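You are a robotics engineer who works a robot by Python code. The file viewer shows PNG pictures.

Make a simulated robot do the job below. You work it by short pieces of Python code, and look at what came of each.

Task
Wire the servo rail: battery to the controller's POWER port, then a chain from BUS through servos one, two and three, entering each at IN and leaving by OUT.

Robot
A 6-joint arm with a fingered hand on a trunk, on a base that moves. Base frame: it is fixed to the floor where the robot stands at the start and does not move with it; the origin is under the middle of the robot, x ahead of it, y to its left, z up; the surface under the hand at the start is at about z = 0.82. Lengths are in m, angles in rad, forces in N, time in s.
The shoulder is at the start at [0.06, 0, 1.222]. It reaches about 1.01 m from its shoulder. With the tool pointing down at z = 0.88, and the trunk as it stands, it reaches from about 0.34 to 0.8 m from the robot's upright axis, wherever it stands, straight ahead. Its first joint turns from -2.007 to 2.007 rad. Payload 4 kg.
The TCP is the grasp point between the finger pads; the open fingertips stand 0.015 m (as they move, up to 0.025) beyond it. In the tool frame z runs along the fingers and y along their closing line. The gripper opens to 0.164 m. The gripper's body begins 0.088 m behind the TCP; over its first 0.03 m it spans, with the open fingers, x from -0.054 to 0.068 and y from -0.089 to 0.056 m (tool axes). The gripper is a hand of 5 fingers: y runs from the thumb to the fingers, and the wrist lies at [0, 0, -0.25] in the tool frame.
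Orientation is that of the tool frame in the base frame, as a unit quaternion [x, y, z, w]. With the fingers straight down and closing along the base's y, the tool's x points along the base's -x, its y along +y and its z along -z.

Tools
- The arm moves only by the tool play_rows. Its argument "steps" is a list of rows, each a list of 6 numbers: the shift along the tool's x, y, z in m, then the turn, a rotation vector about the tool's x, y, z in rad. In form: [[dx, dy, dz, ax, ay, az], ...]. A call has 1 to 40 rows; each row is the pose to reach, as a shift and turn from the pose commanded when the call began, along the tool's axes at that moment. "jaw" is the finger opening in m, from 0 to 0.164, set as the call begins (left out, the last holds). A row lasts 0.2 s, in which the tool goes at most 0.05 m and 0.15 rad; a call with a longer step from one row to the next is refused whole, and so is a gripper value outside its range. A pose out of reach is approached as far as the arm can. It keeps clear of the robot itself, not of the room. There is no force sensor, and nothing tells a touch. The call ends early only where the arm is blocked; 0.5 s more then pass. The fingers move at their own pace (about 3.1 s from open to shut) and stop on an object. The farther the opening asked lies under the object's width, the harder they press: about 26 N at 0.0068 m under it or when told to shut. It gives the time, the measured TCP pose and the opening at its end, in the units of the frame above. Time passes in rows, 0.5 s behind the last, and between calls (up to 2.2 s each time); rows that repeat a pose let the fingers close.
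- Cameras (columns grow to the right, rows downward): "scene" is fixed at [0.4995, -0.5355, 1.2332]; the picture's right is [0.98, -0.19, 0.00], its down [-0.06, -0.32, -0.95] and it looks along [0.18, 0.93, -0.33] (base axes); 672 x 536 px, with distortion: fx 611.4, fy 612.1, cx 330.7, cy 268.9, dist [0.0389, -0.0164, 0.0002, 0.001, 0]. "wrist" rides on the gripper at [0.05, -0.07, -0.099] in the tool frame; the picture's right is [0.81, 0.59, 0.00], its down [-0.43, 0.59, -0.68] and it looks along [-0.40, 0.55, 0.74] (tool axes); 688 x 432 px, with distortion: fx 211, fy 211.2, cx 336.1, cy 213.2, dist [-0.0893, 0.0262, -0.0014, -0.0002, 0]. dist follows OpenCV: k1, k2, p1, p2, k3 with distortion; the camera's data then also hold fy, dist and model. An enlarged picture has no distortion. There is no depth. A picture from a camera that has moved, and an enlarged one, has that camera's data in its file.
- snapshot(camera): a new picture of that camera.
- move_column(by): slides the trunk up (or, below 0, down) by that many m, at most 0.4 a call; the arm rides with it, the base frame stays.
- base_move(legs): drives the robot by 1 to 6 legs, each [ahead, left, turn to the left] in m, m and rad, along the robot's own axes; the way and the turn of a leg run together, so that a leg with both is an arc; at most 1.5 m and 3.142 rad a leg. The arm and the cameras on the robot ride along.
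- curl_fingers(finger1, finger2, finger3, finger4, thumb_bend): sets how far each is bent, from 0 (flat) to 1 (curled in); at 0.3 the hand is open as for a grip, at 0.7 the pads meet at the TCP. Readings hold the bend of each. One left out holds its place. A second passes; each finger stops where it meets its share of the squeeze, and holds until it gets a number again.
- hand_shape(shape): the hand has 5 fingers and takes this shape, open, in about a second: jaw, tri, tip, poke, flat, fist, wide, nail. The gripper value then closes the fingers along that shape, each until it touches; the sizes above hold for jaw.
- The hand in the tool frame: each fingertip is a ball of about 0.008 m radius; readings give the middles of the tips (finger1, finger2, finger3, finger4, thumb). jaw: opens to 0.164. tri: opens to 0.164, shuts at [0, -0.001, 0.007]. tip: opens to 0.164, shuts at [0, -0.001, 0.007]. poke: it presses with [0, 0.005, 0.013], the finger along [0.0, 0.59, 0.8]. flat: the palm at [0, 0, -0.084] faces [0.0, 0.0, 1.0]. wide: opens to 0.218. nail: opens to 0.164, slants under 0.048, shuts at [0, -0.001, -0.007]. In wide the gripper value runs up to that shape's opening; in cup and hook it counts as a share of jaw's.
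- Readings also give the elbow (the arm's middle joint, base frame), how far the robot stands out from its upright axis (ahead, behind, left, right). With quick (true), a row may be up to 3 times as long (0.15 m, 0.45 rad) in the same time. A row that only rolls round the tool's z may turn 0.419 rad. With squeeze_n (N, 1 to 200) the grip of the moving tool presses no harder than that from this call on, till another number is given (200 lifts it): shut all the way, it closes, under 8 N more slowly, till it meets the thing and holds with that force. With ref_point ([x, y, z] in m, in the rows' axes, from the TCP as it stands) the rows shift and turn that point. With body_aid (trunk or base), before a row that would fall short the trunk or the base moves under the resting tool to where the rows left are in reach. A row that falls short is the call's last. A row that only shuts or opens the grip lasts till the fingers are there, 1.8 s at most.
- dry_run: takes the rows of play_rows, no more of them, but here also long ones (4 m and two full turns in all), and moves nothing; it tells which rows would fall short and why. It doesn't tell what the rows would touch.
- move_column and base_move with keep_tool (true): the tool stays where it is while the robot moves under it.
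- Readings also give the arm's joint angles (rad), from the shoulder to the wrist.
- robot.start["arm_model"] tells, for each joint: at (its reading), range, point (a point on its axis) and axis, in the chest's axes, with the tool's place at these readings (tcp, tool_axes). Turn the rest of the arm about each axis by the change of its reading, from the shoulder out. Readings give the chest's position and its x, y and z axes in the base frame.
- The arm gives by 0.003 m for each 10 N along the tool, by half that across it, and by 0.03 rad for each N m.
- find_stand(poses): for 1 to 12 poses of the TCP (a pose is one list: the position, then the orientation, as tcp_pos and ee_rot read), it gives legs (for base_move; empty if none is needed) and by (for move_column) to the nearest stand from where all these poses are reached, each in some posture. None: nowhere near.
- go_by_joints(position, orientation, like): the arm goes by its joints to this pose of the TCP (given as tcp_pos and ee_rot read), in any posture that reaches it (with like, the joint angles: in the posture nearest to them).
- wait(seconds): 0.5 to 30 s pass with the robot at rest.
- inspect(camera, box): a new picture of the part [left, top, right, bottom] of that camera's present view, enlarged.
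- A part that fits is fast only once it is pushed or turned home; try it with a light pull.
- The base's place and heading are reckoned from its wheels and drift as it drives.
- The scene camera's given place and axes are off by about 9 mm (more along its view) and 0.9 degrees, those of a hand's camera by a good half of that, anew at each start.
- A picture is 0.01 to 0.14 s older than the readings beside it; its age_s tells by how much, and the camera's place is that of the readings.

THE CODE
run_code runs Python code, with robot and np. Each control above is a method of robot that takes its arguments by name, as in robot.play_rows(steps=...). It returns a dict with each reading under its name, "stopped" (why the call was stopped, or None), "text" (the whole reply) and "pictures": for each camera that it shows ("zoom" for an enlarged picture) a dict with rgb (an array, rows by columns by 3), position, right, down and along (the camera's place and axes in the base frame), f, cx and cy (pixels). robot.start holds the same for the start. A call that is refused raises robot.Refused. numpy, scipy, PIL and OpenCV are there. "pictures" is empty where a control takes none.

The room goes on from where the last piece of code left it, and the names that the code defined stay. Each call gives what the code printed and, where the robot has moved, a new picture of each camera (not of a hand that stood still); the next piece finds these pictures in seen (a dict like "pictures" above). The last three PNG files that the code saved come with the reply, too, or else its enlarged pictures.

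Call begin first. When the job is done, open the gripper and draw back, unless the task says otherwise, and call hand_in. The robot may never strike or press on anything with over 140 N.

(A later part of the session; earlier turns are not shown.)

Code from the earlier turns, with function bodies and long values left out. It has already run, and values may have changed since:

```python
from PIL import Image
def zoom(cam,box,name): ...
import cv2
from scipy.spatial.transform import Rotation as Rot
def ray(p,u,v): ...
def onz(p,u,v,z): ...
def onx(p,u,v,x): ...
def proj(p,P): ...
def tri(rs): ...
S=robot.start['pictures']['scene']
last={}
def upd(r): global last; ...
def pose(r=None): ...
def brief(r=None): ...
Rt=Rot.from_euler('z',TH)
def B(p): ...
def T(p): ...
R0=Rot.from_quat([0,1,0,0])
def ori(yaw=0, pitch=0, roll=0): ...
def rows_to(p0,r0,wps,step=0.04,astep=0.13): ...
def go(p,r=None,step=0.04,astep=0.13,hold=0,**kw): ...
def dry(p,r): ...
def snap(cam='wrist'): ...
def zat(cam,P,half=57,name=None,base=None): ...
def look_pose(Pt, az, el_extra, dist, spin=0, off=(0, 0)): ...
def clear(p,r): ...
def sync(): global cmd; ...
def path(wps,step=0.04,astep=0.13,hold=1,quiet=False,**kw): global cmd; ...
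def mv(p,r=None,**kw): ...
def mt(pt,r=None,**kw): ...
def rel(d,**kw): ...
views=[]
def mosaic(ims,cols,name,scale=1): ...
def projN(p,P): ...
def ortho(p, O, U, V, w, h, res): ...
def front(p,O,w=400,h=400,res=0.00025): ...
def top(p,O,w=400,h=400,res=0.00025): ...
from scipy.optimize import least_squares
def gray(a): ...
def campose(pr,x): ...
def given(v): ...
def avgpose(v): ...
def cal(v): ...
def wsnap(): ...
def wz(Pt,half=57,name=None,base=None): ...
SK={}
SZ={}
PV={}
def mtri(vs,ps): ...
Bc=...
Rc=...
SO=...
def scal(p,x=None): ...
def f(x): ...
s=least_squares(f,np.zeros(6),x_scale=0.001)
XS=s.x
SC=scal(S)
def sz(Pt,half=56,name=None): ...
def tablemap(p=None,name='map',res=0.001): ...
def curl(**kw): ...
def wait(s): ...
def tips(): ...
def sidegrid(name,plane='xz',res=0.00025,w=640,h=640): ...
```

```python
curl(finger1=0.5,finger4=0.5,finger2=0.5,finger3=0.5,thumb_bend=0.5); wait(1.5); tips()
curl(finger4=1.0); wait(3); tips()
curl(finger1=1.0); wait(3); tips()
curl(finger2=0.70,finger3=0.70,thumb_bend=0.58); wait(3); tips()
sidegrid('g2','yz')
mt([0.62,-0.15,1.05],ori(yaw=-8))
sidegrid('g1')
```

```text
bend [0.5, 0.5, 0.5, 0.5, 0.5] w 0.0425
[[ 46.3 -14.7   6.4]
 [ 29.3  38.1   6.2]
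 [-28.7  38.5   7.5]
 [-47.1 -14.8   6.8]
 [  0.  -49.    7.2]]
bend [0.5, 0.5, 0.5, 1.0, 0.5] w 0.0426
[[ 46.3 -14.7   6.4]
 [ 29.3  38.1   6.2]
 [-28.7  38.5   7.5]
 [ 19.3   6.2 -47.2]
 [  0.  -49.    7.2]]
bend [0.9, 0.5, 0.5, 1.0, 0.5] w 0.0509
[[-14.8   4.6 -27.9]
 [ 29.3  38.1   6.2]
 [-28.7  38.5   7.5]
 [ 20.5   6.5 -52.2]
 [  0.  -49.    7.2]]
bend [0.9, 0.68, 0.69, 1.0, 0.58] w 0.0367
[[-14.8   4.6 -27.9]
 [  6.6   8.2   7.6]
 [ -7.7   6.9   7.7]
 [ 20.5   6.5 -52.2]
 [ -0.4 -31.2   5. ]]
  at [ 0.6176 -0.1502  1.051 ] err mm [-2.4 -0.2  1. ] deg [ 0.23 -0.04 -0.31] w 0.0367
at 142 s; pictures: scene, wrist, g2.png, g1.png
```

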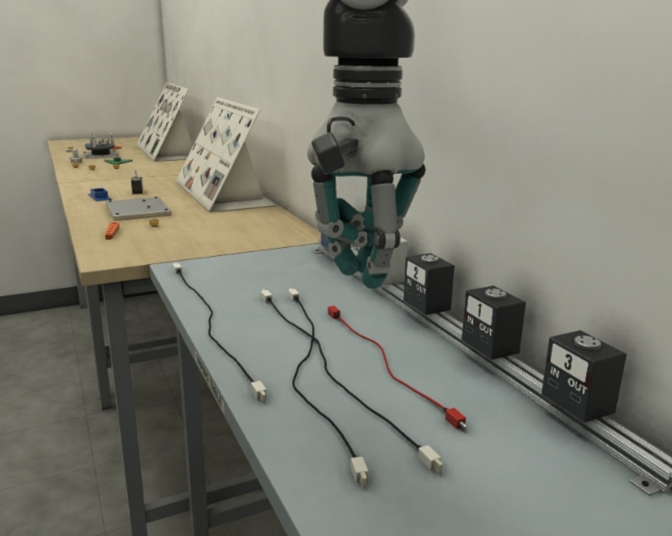

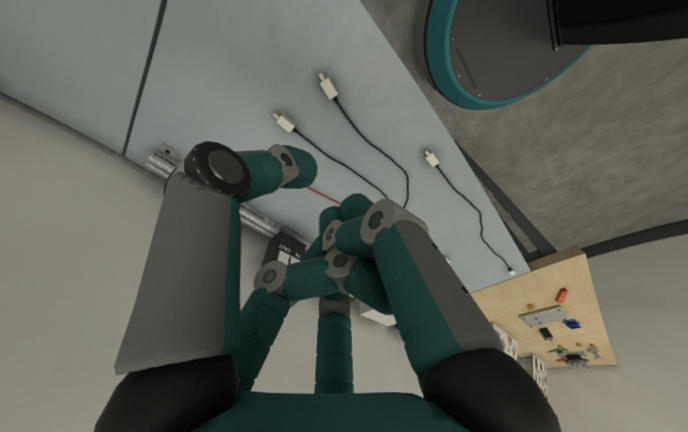

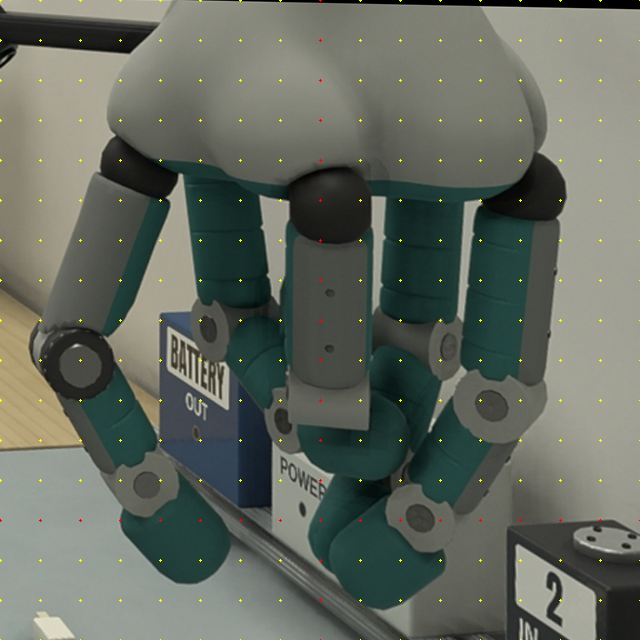

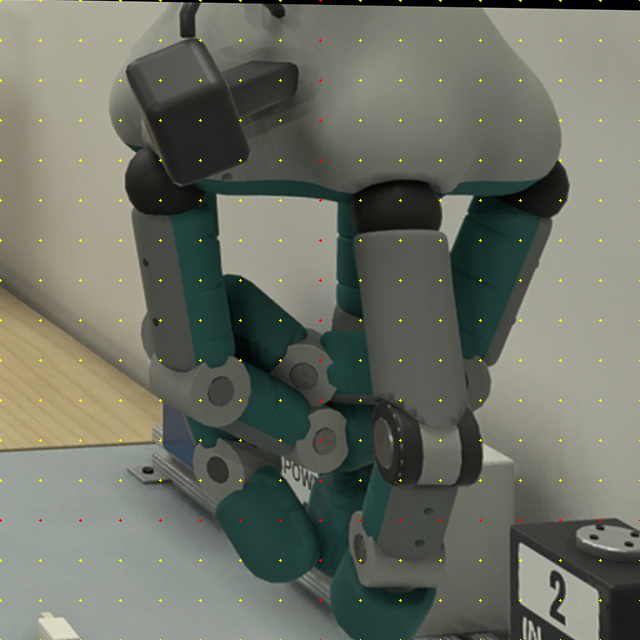

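```python
AM=robot.start['arm_model']; JI=[0,1,3,4,5,6]
Jat=np.array(AM['at']);Jp=np.array(AM['point']);Ja=np.array(AM['axis']);Jr=np.array(AM['range'])
def fk(q,full=False):
    R=np.eye(3);p=np.zeros(3);pts=[]
    for i in JI:
        pts.append(R@Jp[i]+p)
        Ri=Rot.from_rotvec(Ja[i]/np.linalg.norm(Ja[i])*(q[i]-Jat[i])).as_matrix()
        p=p+R@(Jp[i]-Ri@Jp[i]);R=R@Ri
    out=(R@np.array(AM['tcp'])+p,Rot.from_matrix(R@np.array(AM['tool_axes']).T))
    return (out,pts) if full else out
def ik(p,r,q0=None,dz=0,dbase=(0,0)):
    Rc=Rot.from_matrix(np.array(last['chest axes']).T);pc=np.array(last['chest position'])+B([dbase[0],dbase[1],dz])
    pl=Rc.inv().apply(p-pc);rl=Rc.inv()*r
    q0=np.array(last['joint angles'] if q0 is None else q0,float)
    def f(x):
        q=q0.copy();q[JI]=x;a,b=fk(q);return np.r_[a-pl,(b*rl.inv()).as_rotvec()*0.3]
    s=least_squares(f,q0[JI]);q=q0.copy();q[JI]=s.x
    return q,np.linalg.norm(s.fun)
PIN=np.array([-0.0045,-0.0015,0.007])
def gori(h,pitch=40,roll=0,up=0):
    # plug frame: heading h, nose-up 'up', roll about its axis
    return Rt*Rot.from_euler('z',h,degrees=True)*Rot.from_euler('y',-up,degrees=True)*Rot.from_euler('x',roll,degrees=True)*Rot.from_euler('y',-pitch,degrees=True)*Rot.from_euler('z',-162,degrees=True)*R0
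def gpose(Pt,h,pitch=40,roll=0,up=0):
    r=gori(h,pitch,roll,up); return B(Pt)-r.apply(PIN),r
print(T(last['chest position']))
print('wall',T(onz(cal(views[0]),100,275,0.82)),T(onz(cal(views[5]),200,200,0.82)))
for dz in [0,-0.15,-0.3]:
    print('dz',dz)
    for nm,P,h in [('Rf',[0.757,0.2,0.83],90),('Rn',[0.757,-0.13,0.83],-90),('Rn2',[0.757,0.15,0.83],-90),('Af',[0.56,0.52,0.83],90),('An',[0.56,0.02,0.83],-90),('BAT',[0.85,0.45,0.87],0),('BUS',[0.85,0.27,0.87],0),('2I',[0.85,0.15,0.87],0),('1I',[0.85,-0.01,0.87],0),('3I',[0.85,-0.17,0.87],0)]:
        q,e=ik(*gpose(P,h),q0=[0,0.5,0,1.8,0,0.8,1.26-np.radians(h)],dz=dz); print(' ',nm,np.round(q,2),round(e,4))
```

```text
[0.0984 0.1916 1.2227]
wall [0.9407 0.0327 0.82  ] [0.9352 0.0553 0.82  ]
dz 0
  Rf [ 0.25  1.17  0.    1.31  0.81  1.04 -1.12] 0.0
  Rn [ 0.26  1.17  0.    1.3  -1.07  0.79  3.4 ] 0.0
  Rn2 [-0.2   1.15  0.    1.34 -0.84  1.01  3.63] 0.0
  Af [-0.39  0.9   0.    2.    1.66  0.64 -1.5 ] 0.0
  An [ 0.02  0.87  0.    2.1  -1.39  0.71  4.13] 0.0
  BAT [-0.45  1.02  0.    1.49  1.52 -0.29  0.1 ] 0.0
  BUS [-0.15  0.93  0.    1.7   0.49 -0.21  0.89] 0.0
  2I [ 0.08  0.92  0.    1.72 -0.24 -0.2   1.43] 0.0
  1I [ 0.36  0.98  0.    1.59 -1.21 -0.24  2.17] 0.0
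  3I [ 0.6   1.13  0.    1.25 -1.94 -0.4   2.74] 0.0
dz -0.15
  Rf [ 0.25  0.86  0.    1.45  0.75  1.16 -0.99] 0.0
  Rn [ 0.26  0.87  0.    1.44 -0.94  0.88  3.21] 0.0
  Rn2 [-0.2   0.85  0.    1.48 -0.77  1.13  3.48] 0.0
  Af [-0.4   0.5   0.    2.13  1.31  0.66 -1.06] 0.0
  An [ 0.02  0.45  0.    2.23 -1.1   0.81  3.73] 0.0
  BAT [-0.45  0.73  0.    1.57 -0.99  0.35  2.58] 0.0
  BUS [-0.15  0.61  0.    1.78 -1.06  0.11  2.43] 0.0
  2I [0.08 0.6  0.   1.8  0.83 0.06 0.37] 0.0
  1I [ 0.36  0.67  0.    1.67  1.05  0.26 -0.06] 0.0
  3I [ 0.6   0.85  0.    1.34  0.86  0.49 -0.02] 0.0
dz -0.3
  Rf [ 0.25  0.64  0.    1.41  0.69  1.35 -0.81] 0.0
  Rn [ 0.26  0.64  0.    1.4  -0.8   1.05  2.97] 0.0
  Rn2 [-0.2   0.62  0.    1.44 -0.71  1.32  3.3 ] 0.0
  Af [-0.4   0.19  0.    2.09  0.95  0.81 -0.58] 0.0
  An [ 0.02  0.1   0.    2.2  -0.85  1.03  3.34] 0.0
  BAT [-0.45  0.52  0.    1.49 -0.57  0.55  2.12] 0.0
  BUS [-0.15  0.38  0.    1.71 -0.27  0.37  1.62] 0.0
  2I [0.08 0.37 0.   1.73 0.14 0.35 1.07] 0.0
  1I [0.36 0.46 0.   1.59 0.51 0.48 0.51] 0.0
  3I [0.6  0.67 0.   1.26 0.6  0.7  0.3 ] 0.0
at 142 s; pictures: none, as the robot has not moved
```

```python
mt([0.64,0.15,1.05],ori(yaw=-72,pitch=0))
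curl(finger1=0.0,finger2=0.0,finger3=0.6,thumb_bend=0.6); wait(3.5); tips()
mv(*gpose([0.70,0.2,0.98],60))
r=upd(robot.move_column(by=-0.27,keep_tool=True)); print(r['text'][:900]); sync()
mosaic([ortho(cal(views[k]),[0.92,0.06,0.82],[0,-1,0],[-1,0,0],300,300,0.0002) for k in (0,2,3,5)],4,'m')
```

```text
at [0.6404 0.1518 1.0497] err mm [ 0.4  1.8 -0.3] deg [-0.16 -0.17 -0.24] w 0.0367
bend [0.08, 0.06, 0.6, 1.0, 0.6] w 0.0969
[[111.3 -36.3  -9.4]
 [ 68.7  94.   -9.2]
 [-17.1  23.1   7.2]
 [ 19.8   5.4 -47.6]
 [  0.4 -28.2   7.6]]
  at [0.6997 0.2007 0.9896] err mm [0.1 1.5 1.2] deg [-0.03 -0.08  0.03] w 0.0969
time_s: 155.6
tcp_pos: [0.6338, 0.3582, 0.9903]
ee_rot: [0.655, 0.673, 0.305, -0.16]
gripper_width: 0.0969
shape: fingers
bend: [0.08, 0.07, 0.6, 1.0, 0.6]
fingertips: [[0.1113, -0.0363, -0.0094], [0.0687, 0.094, -0.0092], [-0.0171, 0.0231, 0.0072], [0.0198, 0.0054, -0.0476], [0.0004, -0.0282, 0.0076]]
joint angles: [0.279, 0.145, 0.0, 1.805, 0.768, 1.126, -0.387]
elbow: [0.1985, 0.2215, 1.2954]
trunk travel left (down, up): [-0.48, 0.51]
robot x, y, heading: [0.0492, 0.2111, 0.237]
stands out: [0.709, 0.351, 0.308, 0.317]
chest position: [0.0484, 0.2103, 0.9527]
chest axes: [[0.9719, 0.2353, -0.0011], [-0.2353, 0.9719, -0.0006], [0.0009, 0.0008, 1.0]]
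at 156 s; pictures: scene, wrist, m.png
```

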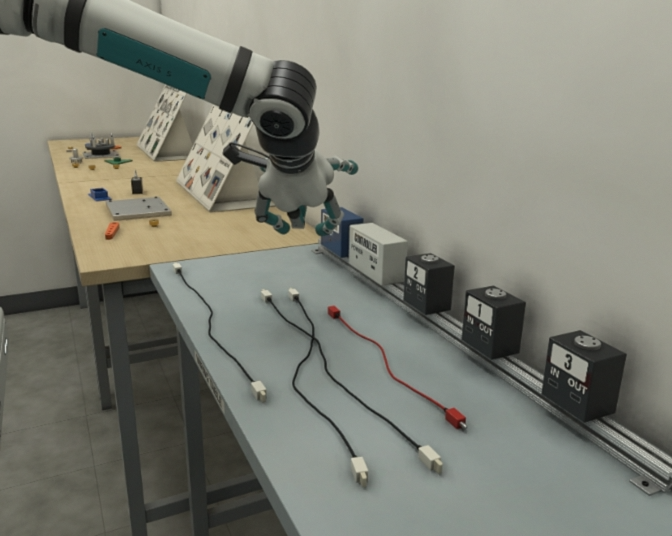

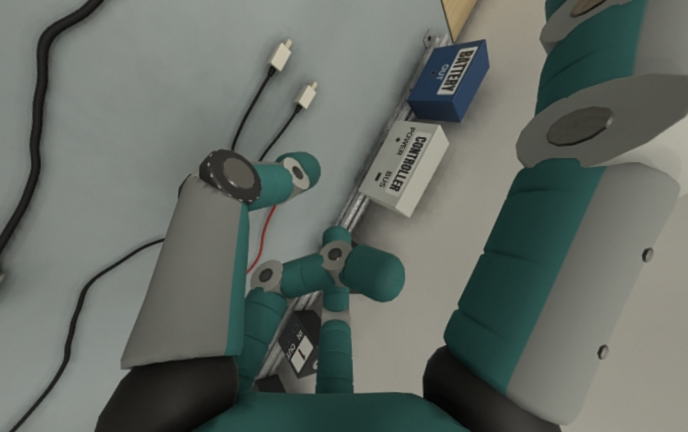

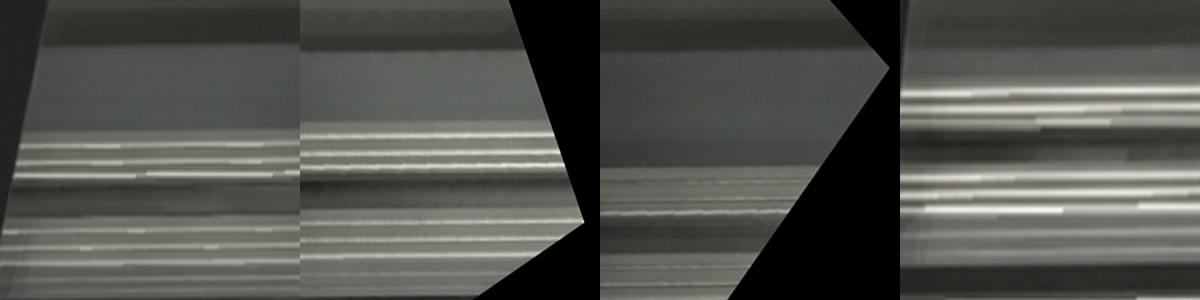

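```python
def prot(h,up=0,roll=0):
    return Rot.from_euler('z',h,degrees=True)*Rot.from_euler('y',-up,degrees=True)*Rot.from_euler('x',roll,degrees=True)
def box_edges(x0,x1,hy,hz):
    V=[np.array([x,y,z]) for x in(x0,x1) for y in(-hy,hy) for z in(-hz,hz)]
    return [(V[i],V[j]) for i in range(8) for j in range(i+1,8) if bin(i^j).count('1')==1]
def plug_edges(kind):
    # roll 0 = as they lay at the start (blade upright)
    E=box_edges(-0.012,0.012,0.0065,0.007)
    E+=box_edges(0.012,0.0218,0.0023,0.006) if kind=='bus' else [(np.array([0.012,0,0]),np.array([0.022,0,0]))]
    E+=[(np.array([-0.012,0,0]),np.array([-0.0213,0,0]))]
    return E
def draw(z,C=None,R=None,kind='bus',col=(0,255,0),pts=(),im=None):
    im=z['rgb'].copy() if im is None else im
    if C is not None:
        for a,b in plug_edges(kind):
            uv=projN(z,Rt.apply(np.array([C+R.apply(a),C+R.apply(b)])))
            cv2.line(im,tuple(int(x*16) for x in uv[0]),tuple(int(x*16) for x in uv[1]),col,1,cv2.LINE_AA,4)
    for P in pts:
        u,v=projN(z,B(P))[0]; cv2.drawMarker(im,(int(round(u)),int(round(v))),(255,255,0),cv2.MARKER_CROSS,11,1)
    return im
def tipsT():
    p,r=pose(); return np.array([T(p+r.apply(x)) for x in last['fingertips']])
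def save(im,n): Image.fromarray(im).save(n+'.png')
Crf=np.array([0.7567,0.2032,0.8268])
mv(*gpose(Crf+[0,-0.002,0.04],90),hold=3)
a=wz(Crf+[0,0,0.01],57); b=sz(Crf+[0,0,0.01])
tp=tipsT()
save(draw(a,Crf,prot(90),'red',pts=tp[[2,4]]),'a'); save(draw(b,Crf,prot(90),'red',pts=tp[[2,4]]),'b'); brief()
```

```text
at [0.7577 0.2003 0.8725] err mm [ 1.  -0.  -2.7] deg [-0.19  0.22 -0.25] w 0.0969
t 157.2 tcp [0.6895, 0.3726, 0.8725] q [0.461, 0.819, 0.249, -0.232] w 0.0969 J [0.248, 0.632, 0.0, 1.407, 0.688, 1.363, -0.798]
at 157 s; pictures: scene, wrist, a.png, b.png
```

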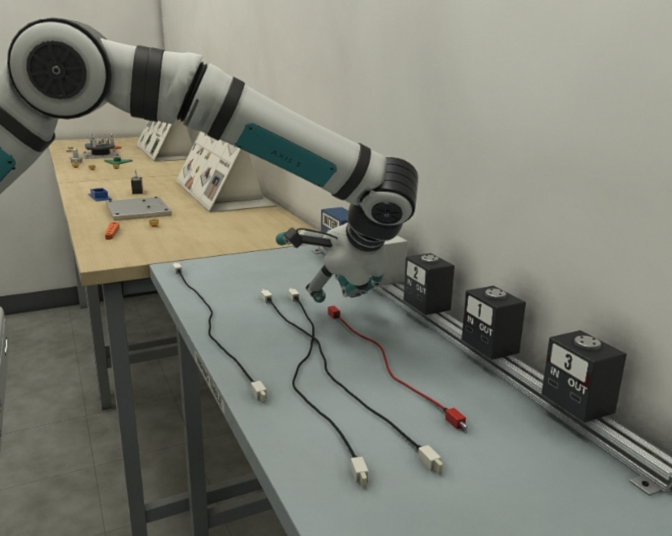

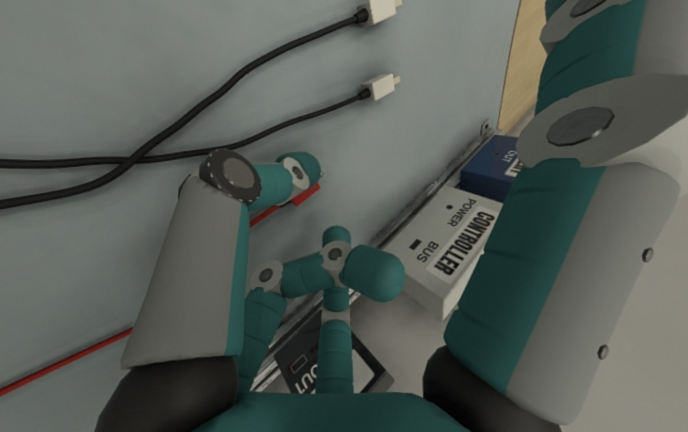

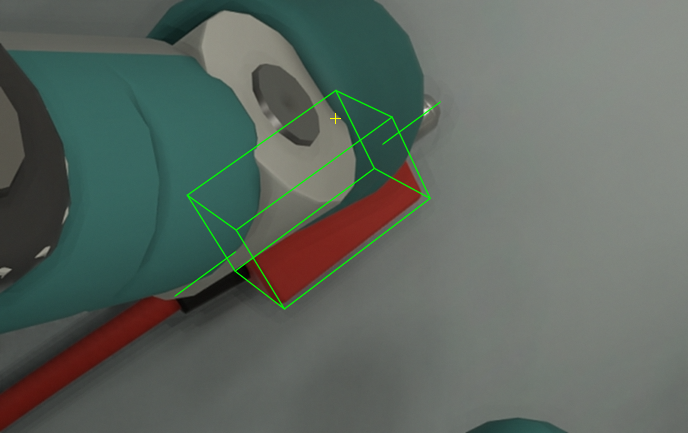

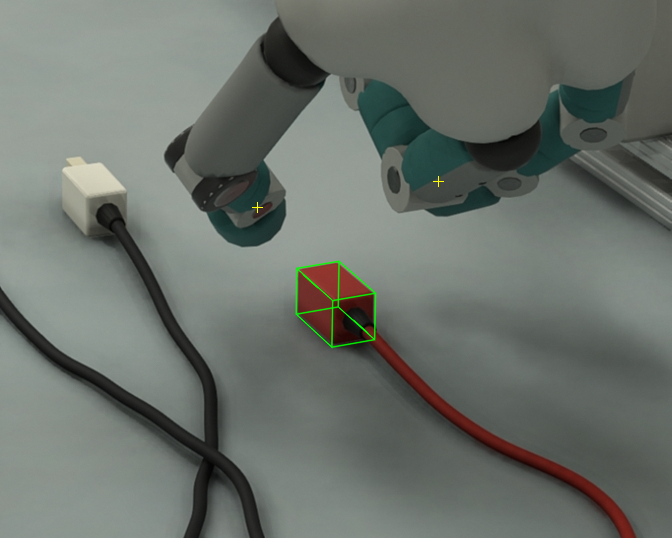

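```python
def meas():
    w=wsnap(); return avgpose(w)
bias=[np.zeros(3),Rot.identity()]
def servo(p,r,tol=0.0005,n=3,step=0.02,quiet=False,**kw):
    global bias
    for i in range(n):
        mv(p-bias[0],bias[1].inv()*r,step=step,hold=2,quiet=True,**kw)
        pm,rm=meas(); e=pm-p; ea=(rm*r.inv()).as_rotvec()
        if np.linalg.norm(e)>0.006: print('  big error',T(e)*1000); break
        if np.abs(e).max()<tol and np.linalg.norm(ea)<0.006: break
        if i<n-1: bias=[bias[0]+0.8*e,Rot.from_rotvec(0.7*ea)*bias[1]]
    if not quiet: print('  pinch at',T(pm+rm.apply(PIN)),'err mm',np.round(T(e)*1000,1),'deg',np.round(np.degrees(Rt.inv().apply(ea)),2),'its',i+1,'bias',np.round(T(bias[0])*1000,1))
    return pm,rm
curl(finger3=0.63,thumb_bend=0.63)
servo(*gpose([0.7567,0.2017,0.8440],90))
servo(*gpose([0.7567,0.2017,0.8318],90),n=1,step=0.005)
a=wz(Crf+[0,0,0.005],57); b=sz(Crf+[0,0,0.01])
tp=tipsT(); print(tp)
save(draw(a,Crf,prot(90),'red',pts=tp[[2,4]]),'a'); save(draw(b,Crf,prot(90),'red',pts=tp[[2,4]]),'b'); brief()
```

```text
pinch at [0.7563 0.2017 0.8437] err mm [-0.4 -0.1 -0.3] deg [ 0.27 -0.01 -0.14] its 2 bias [ 0.3  0.9 -1.4]
  pinch at [0.7572 0.2019 0.8321] err mm [0.5 0.2 0.3] deg [ 0.22 -0.06 -0.16] its 1 bias [ 0.3  0.9 -1.4]
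[[0.6882 0.2663 0.909 ]
 [0.8253 0.2659 0.9089]
 [0.7782 0.199  0.8304]
 [0.7559 0.1849 0.8904]
 [0.7353 0.1992 0.8312]]
t 161.1 tcp [0.6889, 0.3721, 0.8408] q [0.459, 0.819, 0.253, -0.233] w 0.0975 J [0.251, 0.667, 0.0, 1.438, 0.705, 1.314, -0.846]
at 161 s; pictures: scene, wrist, a.png, b.png
```

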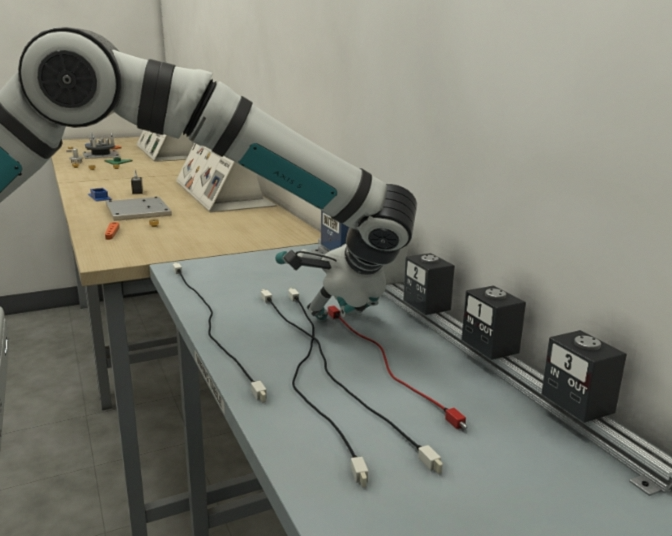

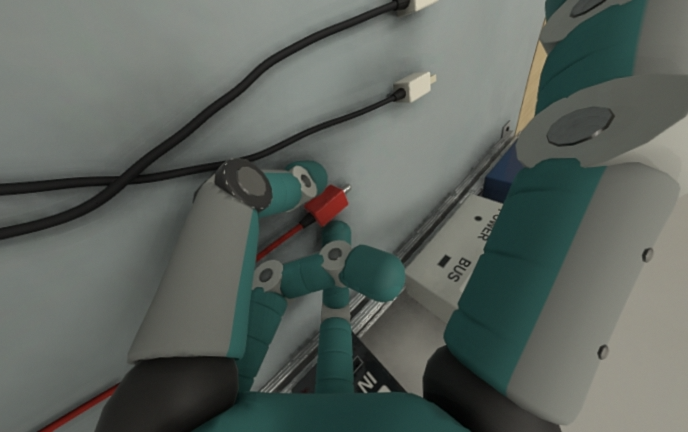

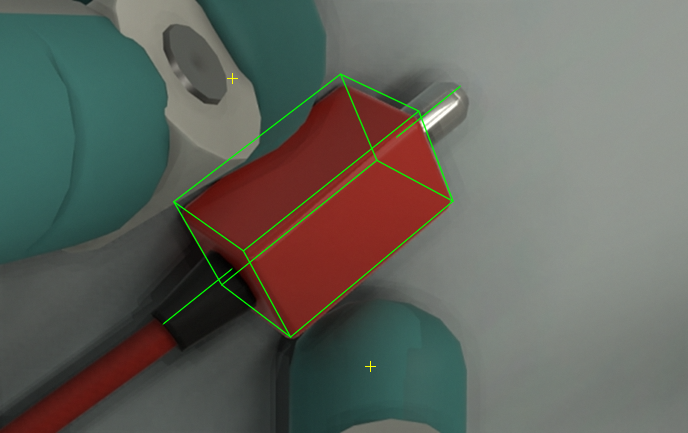

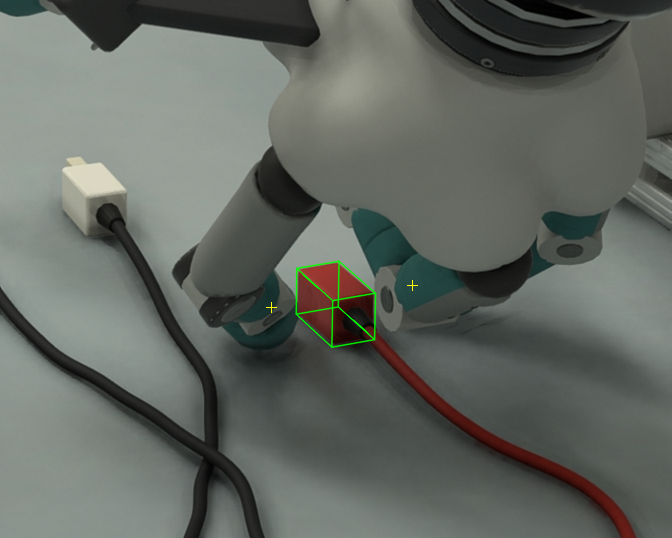

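```python
curl(finger3=0.65,thumb_bend=0.65)
for z in [0.8310,0.8300,0.8290,0.8280]:
    servo(*gpose([0.7567,0.2017,z],90),n=1,step=0.005)
    print(z,np.array(last['fingertips'])[[2,4]].ravel()*1000,tipsT()[[2,4],2])
b=sz(Crf+[0,0,0.01]); save(draw(b,Crf,prot(90),'red',pts=tipsT()[[2,4]]),'b')
```

```text
pinch at [0.7565 0.2019 0.8305] err mm [-0.3  0.2 -0.5] deg [ 0.26 -0.06 -0.19] its 1 bias [ 0.3  0.9 -1.4]
0.831 [-10.5  15.2   7.1   0.6 -18.8   7.1] [0.8296 0.8296]
  pinch at [0.7559 0.2018 0.8301] err mm [-0.8  0.1  0.1] deg [ 0.27 -0.06 -0.19] its 1 bias [ 0.3  0.9 -1.4]
0.83 [-10.5  15.2   7.1  -0.2 -17.7   5.7] [0.8292 0.83  ]
  pinch at [0.7567 0.202  0.83  ] err mm [-0.   0.2  1. ] deg [ 0.31  0.08 -0.32] its 1 bias [ 0.3  0.9 -1.4]
0.829 [-10.5  15.2   7.1  -0.2 -17.7   5.7] [0.829  0.8299]
  pinch at [0.7564 0.2009 0.8301] err mm [-0.3 -0.9  2.1] deg [ 0.21  0.18 -0.24] its 1 bias [ 0.3  0.9 -1.4]
0.828 [-10.5  15.2   7.1  -0.4 -17.4   6.6] [0.8296 0.8298]
at 166 s; pictures: scene, wrist, b.png
```

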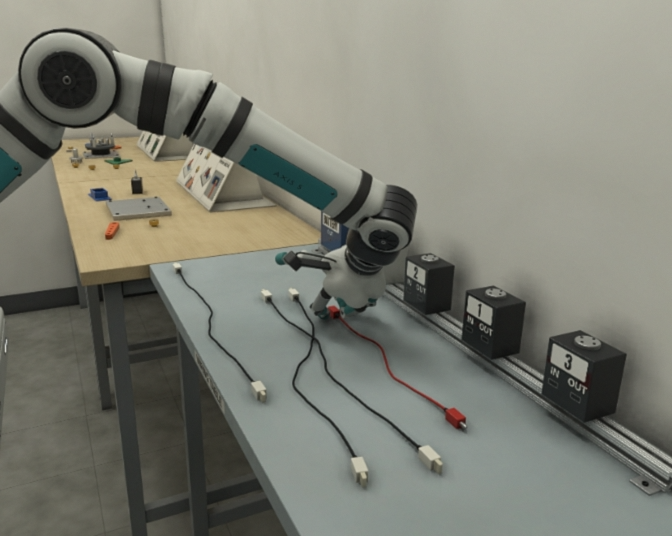

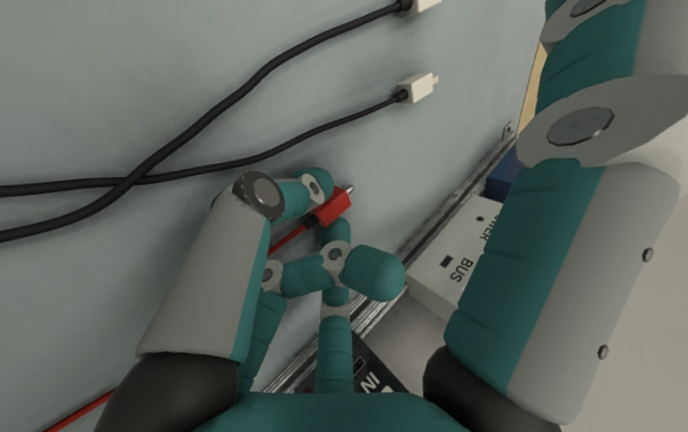

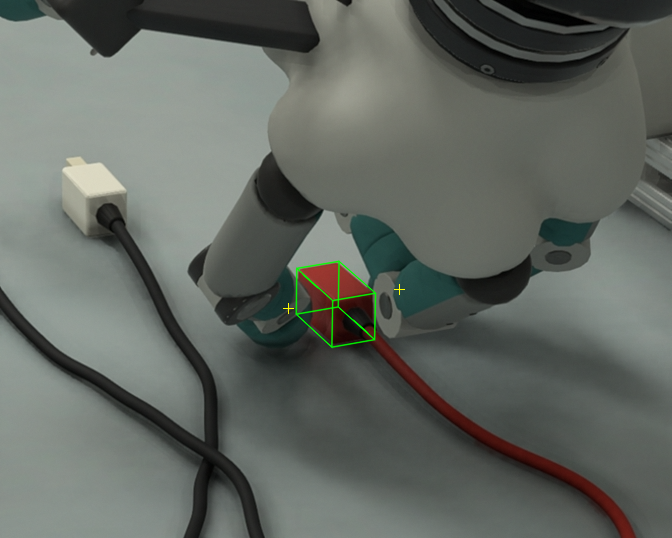

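```python
servo(*gpose([0.7567,0.2017,0.8304],90),n=1,step=0.005)
curl(finger3=0.74,thumb_bend=0.74); wait(1); tips()
a0=wz(Crf+[0,0,0.002],57)
save(draw(a0,Crf,prot(90),'red',pts=tipsT()[[2,4]]),'a0')
def inhand(C,R):
    pm,rm=meas(); return (rm.inv().apply(B(C)-pm), rm.inv()*Rt*R)
def plugnow(G=None):
    G=G or GR; pm,rm=meas(); return T(pm+rm.apply(G[0])), Rt.inv()*rm*G[1]
GR=inhand(Crf,prot(90))
rel([0,0,0.03],step=0.008,hold=2); tips()
C,R=plugnow()
a=wz(C,57); b=sz(C)
save(draw(a,C,R,'red'),'a'); save(draw(b,C,R,'red'),'b')
```

```text
pinch at [0.756  0.201  0.8303] err mm [-0.7 -0.8 -0.1] deg [ 0.2   0.01 -0.14] its 1 bias [ 0.3  0.9 -1.4]
bend [0.08, 0.07, 0.61, 1.0, 0.71] w 0.1023
[[111.3 -36.3  -9.4]
 [ 68.7  94.   -9.2]
 [ -8.9  21.2  11.5]
 [ 19.8   5.4 -47.6]
 [  0.    1.7   2.5]]
  at [0.7566 0.1997 0.8694] err mm [ 0.2 -0.2 -0.8] deg [-0.    0.18 -0.34] w 0.1023
bend [0.08, 0.07, 0.61, 1.0, 0.71] w 0.1023
[[111.3 -36.3  -9.4]
 [ 68.7  94.   -9.2]
 [ -9.6  20.8  10.7]
 [ 19.8   5.4 -47.6]
 [  0.    1.7   2.5]]
at 170 s; pictures: scene, wrist, a0.png, a.png, b.png
```

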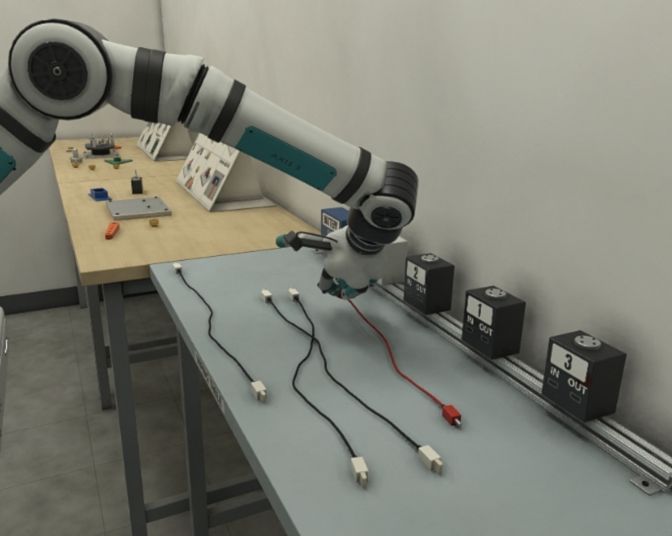

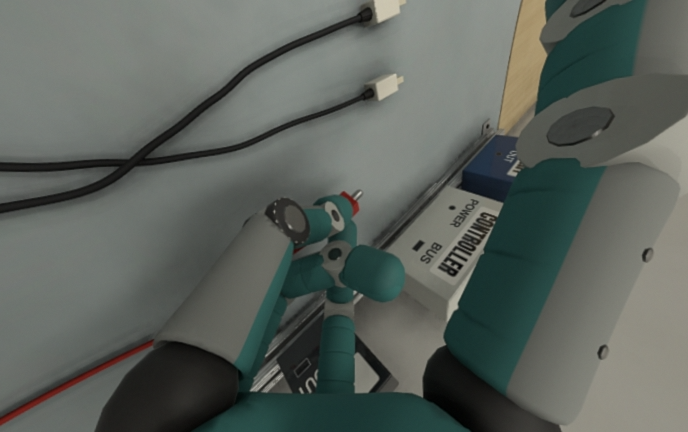

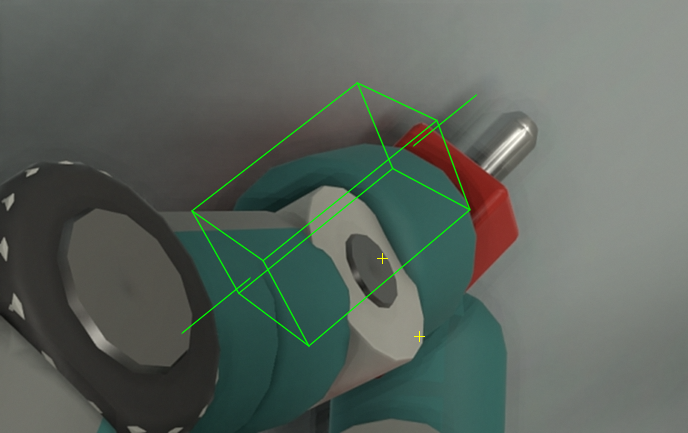

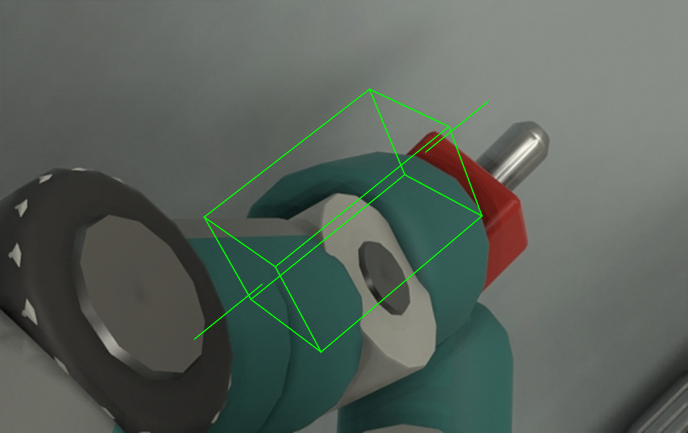

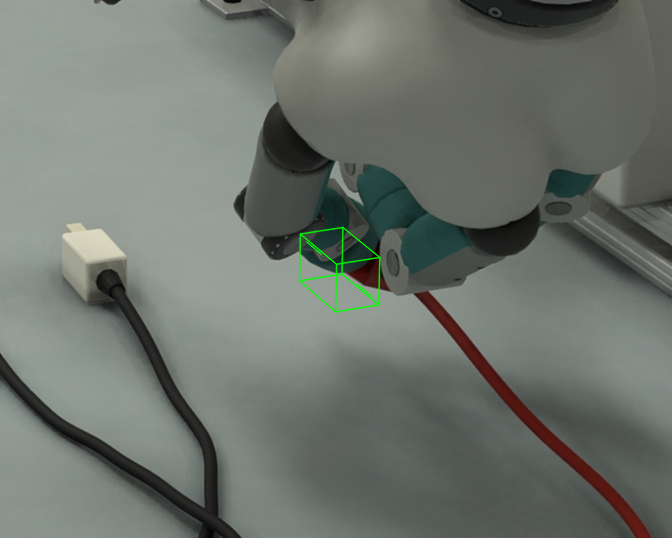

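```python
mv(*gpose([0.72,0.2,0.89],45),step=0.02,astep=0.1)
mv(*gpose([0.72,0.2,0.89],0),step=0.02,astep=0.1,hold=3); tips()
C,R=plugnow()
a=wz(C,57); b=sz(C)
save(draw(a,C,R,'red'),'a'); save(draw(b,pts=tipsT()[[2,4]]),'b')
```

```text
at [0.7179 0.2011 0.8978] err mm [-1.5  1.7 -0.6] deg [ 0.08 -0.08 -0.33] w 0.1024
  at [0.7177 0.2009 0.8982] err mm [-1.4  0.9 -0.2] deg [-0.21  0.21 -0.06] w 0.1027
bend [0.08, 0.07, 0.6, 1.0, 0.72] w 0.1027
[[111.3 -36.3  -9.4]
 [ 68.7  94.   -9.2]
 [-12.   22.4  11.2]
 [ 19.8   5.4 -47.6]
 [  0.1   2.1   1. ]]
at 175 s; pictures: scene, wrist, a.png, b.png
```

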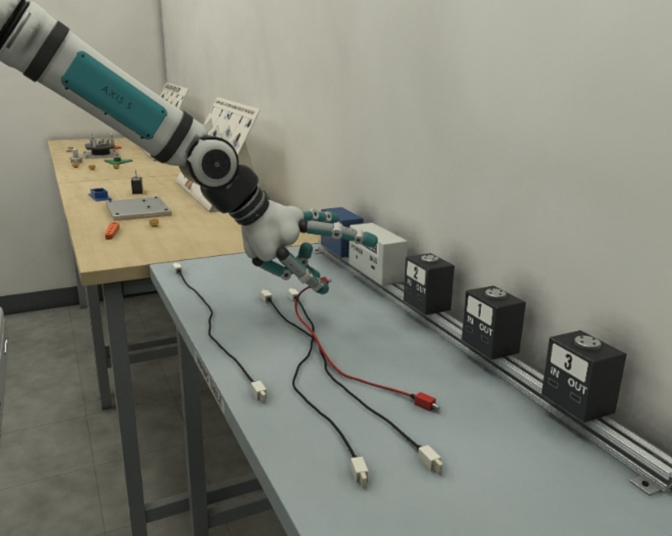

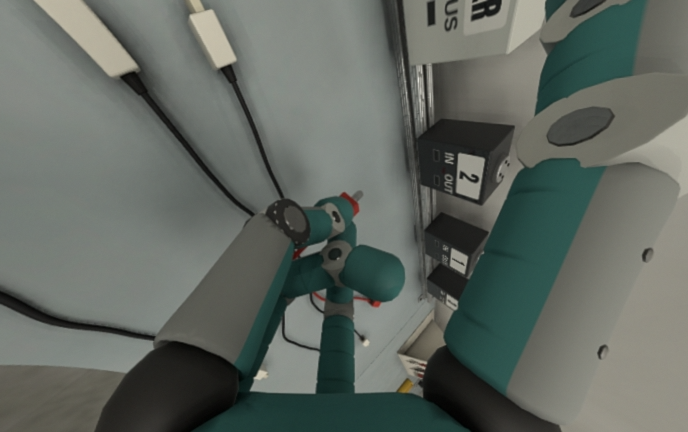

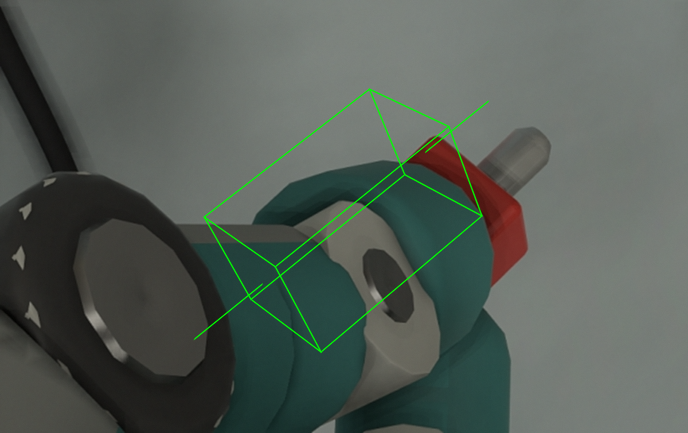

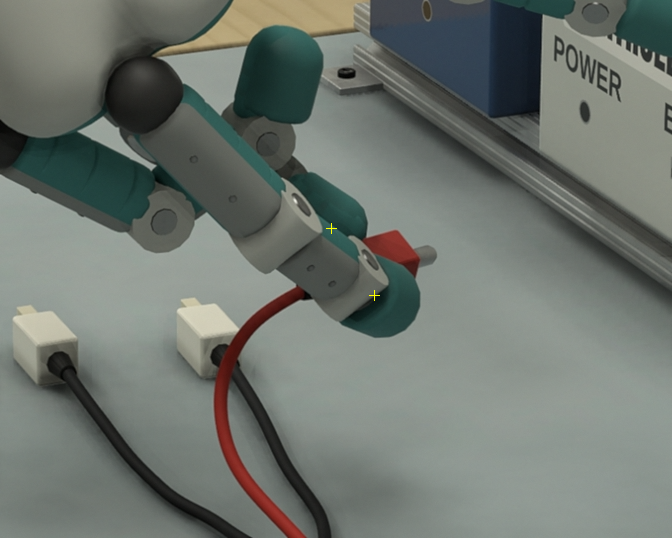

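```python
def corner(s):
    # 'FTL' front/rear, top/bottom, left/right ; 'tip'; blade: 'bTL'; 'rel'
    if s=='tip': return np.array([0.022,0,0])
    if s=='rel': return np.array([-0.0213,0,0])
    if s[0]=='b': return np.array([0.0218,0.0022*(1 if s[2]=='L' else -1),0.0057*(1 if s[1]=='T' else -1)])
    return np.array([0.012*(1 if s[0]=='F' else -1),0.0063*(1 if s[2]=='L' else -1),0.0068*(1 if s[1]=='T' else -1)])
def eul(R):
    h,u,r=R.as_euler('ZYX',degrees=True); return np.round([h,-u,r],1)
def fitplug(obs,C0,R0_,flat=False,sa=0.5):
    def mk(x): return C0+x[:3],R0_*Rot.from_rotvec(x[3:])
    def f(x):
        C,R=mk(x);o=[]
        for z,d in obs:
            for k,uv in d.items():
                P=B(C+R.apply(corner(k))); dist=np.linalg.norm(P-z['position'])
                o+=list((projN(z,P)[0]-uv)*dist/z['f']/0.0003)
        o+=list(x[:3]/0.02)+list(x[3:]/sa)
        if flat: o+=[(C[2]-0.8266)/0.0002,R.apply([1,0,0])[2]/0.005,(R.apply([0,1,0])[2]*R.apply([0,0,1])[2])/0.005]
        return np.array(o)
    s=least_squares(f,np.zeros(6),x_scale=[.001]*3+[.05]*3); C,R=mk(s.x)
    n=sum(len(d) for z,d in obs)*2
    print('plug',C,'h,up,roll',eul(R),'rms mm',round(float(np.sqrt(np.mean(s.fun[:n]**2))*0.3),2))
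    return C,R
C,R=fitplug([(a,dict(FBL=(437,135),FTL=(522,204),FTR=(528,254),tip=(542,133))),(b,dict(FTL=(398,230),FTR=(419,254),FBR=(416,276),tip=(438,253)))],C,R)
save(draw(a,C,R,'red'),'a'); save(draw(b,C,R,'red'),'b')
print(R.inv().apply(tipsT()[[2,4]]-C)*1000)
```

```text
plug [0.7254 0.1903 0.888 ] h,up,roll [ 8.6  4.2 18.9] rms mm 1.29
[[ -6.137  -13.1648   3.7716]
 [ -4.3223  12.3499   6.6438]]
at 175 s; pictures: a.png, b.png
```

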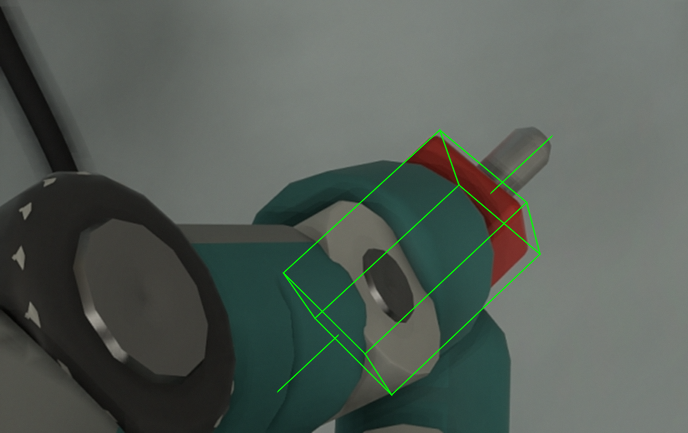

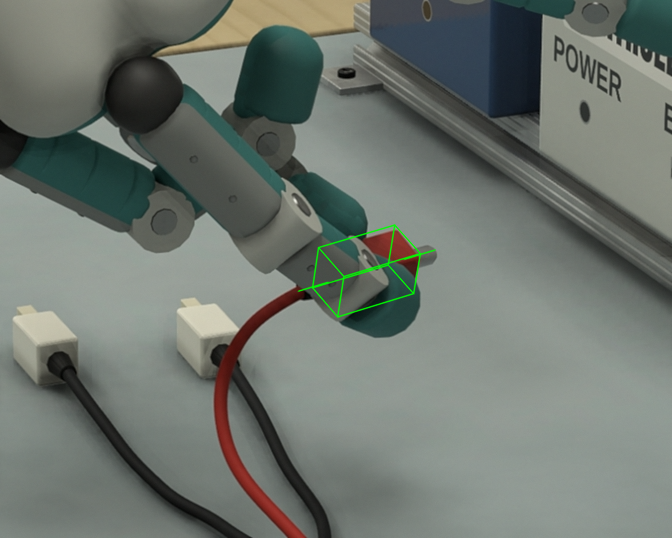

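```python
za=scal(SZ['a'])
def onn(p,u,v,n):
    o,d=ray(p,u,v);o=T(o);d=T(d);return o+d*(n-o[0])/d[0]
print('bat top',onn(za,160,66,0.8617),'ctl top',onn(za,412,208,0.8647),onn(za,208,95,0.8628))
GR=inhand(C,R)
def tool_for(C,R,G=None):
    G=G or GR; r=Rt*R*G[1].inv(); return B(C)-r.apply(G[0]),r
HN=0.7
def at_socket(name,gap,roll,d=(0,0),h=HN,up=0):
    # gap: tip to face; -0.010 is home
    R=prot(h,up,roll); tip=SK[name]+prot(HN).apply([-gap,d[0],d[1]])
    return tip-R.apply([0.022,0,0]),R
p,r=tool_for(*at_socket('BAT',0.02,19))
print(ik(p,r)); 
tt=np.array([T(p+r.apply(x)) for x in last['fingertips']]);print(tt)
p1,r1=tool_for(*at_socket('BAT',0.07,19,(0,0.01)))
mv(p1,r1,step=0.02,hold=1)
servo(p,r,step=0.01); tips()
C,R=plugnow()
a=wz(SK['BAT']-[0.02,0,0],57); b=sz(SK['BAT']-[0.02,0,0])
save(draw(a,C,R,'red',pts=[SK['BAT']]),'a'); save(draw(b,C,R,'red',pts=[SK['BAT']]),'b')
```

```text
bat top [0.8617 0.3984 0.924 ] ctl top [0.8647 0.2355 0.9232] [0.8628 0.3651 0.9229]
(array([-0.5194,  0.5419,  0.    ,  1.5048, -0.6162,  0.6833,  2.3134]), np.float64(4.853767856988686e-14))
[[0.8945 0.5221 0.943 ]
 [0.8757 0.3863 0.9447]
 [0.8135 0.4374 0.87  ]
 [0.8035 0.466  0.932 ]
 [0.8151 0.4607 0.881 ]]
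  at [0.7617 0.4621 0.8891] err mm [-2.5 -0.1 -2.2] deg [-0.16  0.24 -0.04] w 0.1032
  pinch at [0.8144 0.4638 0.8722] err mm [ 0.1  1.1 -0.7] deg [ 0.1   0.24 -0.02] its 3 bias [ 0.6  1.  -0.5]
bend [0.08, 0.07, 0.6, 1.0, 0.72] w 0.1032
[[111.3 -36.3  -9.4]
 [ 68.7  94.   -9.2]
 [-12.1  22.   11.8]
 [ 19.8   5.4 -47.6]
 [  0.1   4.2   0.6]]
at 182 s; pictures: scene, wrist, a.png, b.png
```

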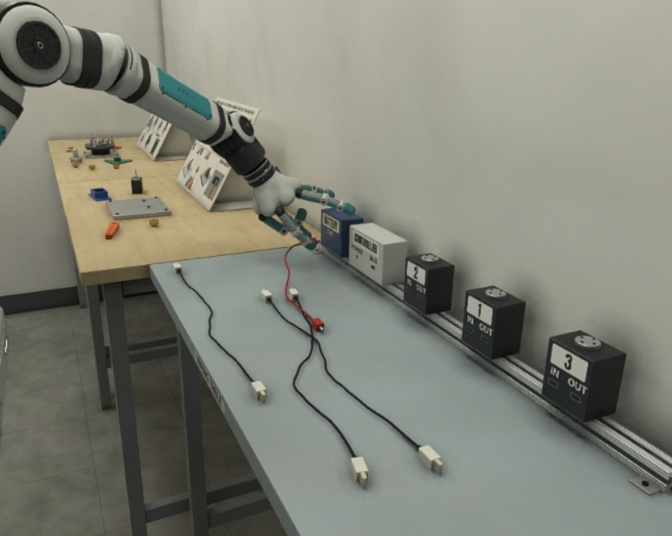

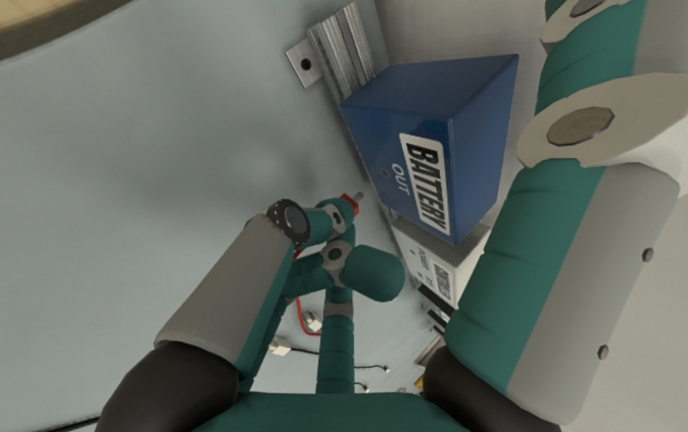

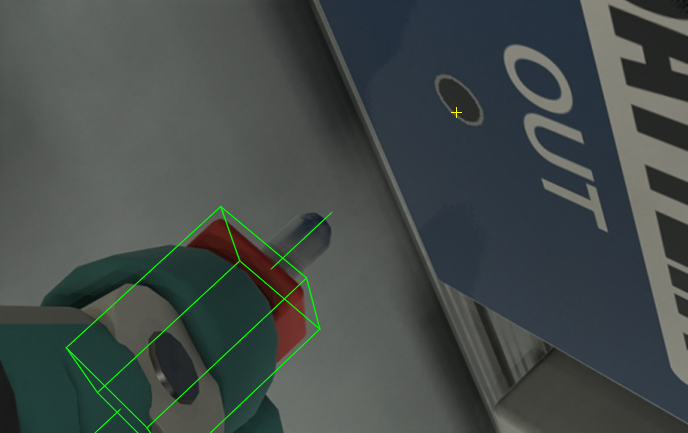

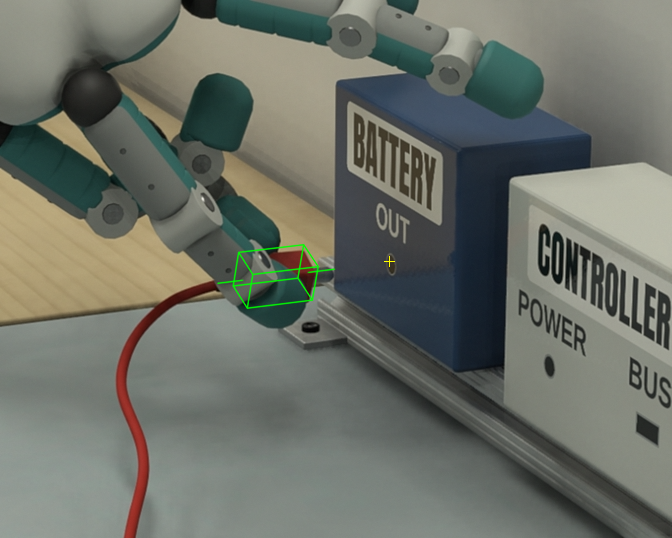

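```python
def crop(z,Pt,half,s):
    u,v=projN(z,B(Pt))[0]; x0=int(round(u-half[0]));y0=int(round(v-half[1]))
    M=np.array([[s,0,-x0*s],[0,s,-y0*s]],float)
    im=cv2.warpAffine(z['rgb'],M,(int(2*half[0]*s),int(2*half[1]*s)),flags=cv2.INTER_CUBIC)
    im=(255*np.clip(im/255*1.15,0,1)**0.8).astype(np.uint8)
    return {**z,'rgb':im,'f':z['f']*s,'cx':(z['cx']-x0)*s,'cy':(z['cy']-y0)*s}
def both(Pt,C=None,R=None,kind='bus',pts=(),ov=False):
    a=crop(wz(Pt,57),Pt,(200,170),2); z=sz(Pt); d=np.linalg.norm(B(Pt)-z['position']); s=round(d*3.6)
    b=crop(z,Pt,(400/s,340/s),s)
    if ov: save(draw(a,C,R,kind,pts=pts),'a'); save(draw(b,C,R,kind,pts=pts),'b')
    else: save(a['rgb'],'a'); save(b['rgb'],'b')
    return a,b
def fix(z,P,uv):
    o,d=ray(z,*uv); P=B(P); q=o+d*((P-o)@d); print('  shift mm',np.round(T(P-q)*1000,1))
    return {**z,'position':o+P-q}
_c0=corner
def corner(s):
    return np.array([0.0194,0,0]) if s=='ball' else _c0(s)
SK['BAT'][2]=0.8700
servo(*tool_for(*at_socket('BAT',0.006,19)),step=0.01); tips()
C,R=plugnow()
a,b=both(SK['BAT']-[0.014,0,0])
```

```text
pinch at [0.8283 0.4628 0.8719] err mm [-0.1  0.   0. ] deg [-0.16 -0.03  0.01] its 3 bias [ 1.2  0.4 -1.4]
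bend [0.08, 0.07, 0.6, 1.0, 0.72] w 0.1032
[[111.3 -36.3  -9.4]
 [ 68.7  94.   -9.2]
 [-12.1  22.   11.8]
 [ 19.8   5.4 -47.6]
 [ -0.7   3.3  -0.1]]
at 184 s; pictures: scene, wrist, a.png, b.png
```

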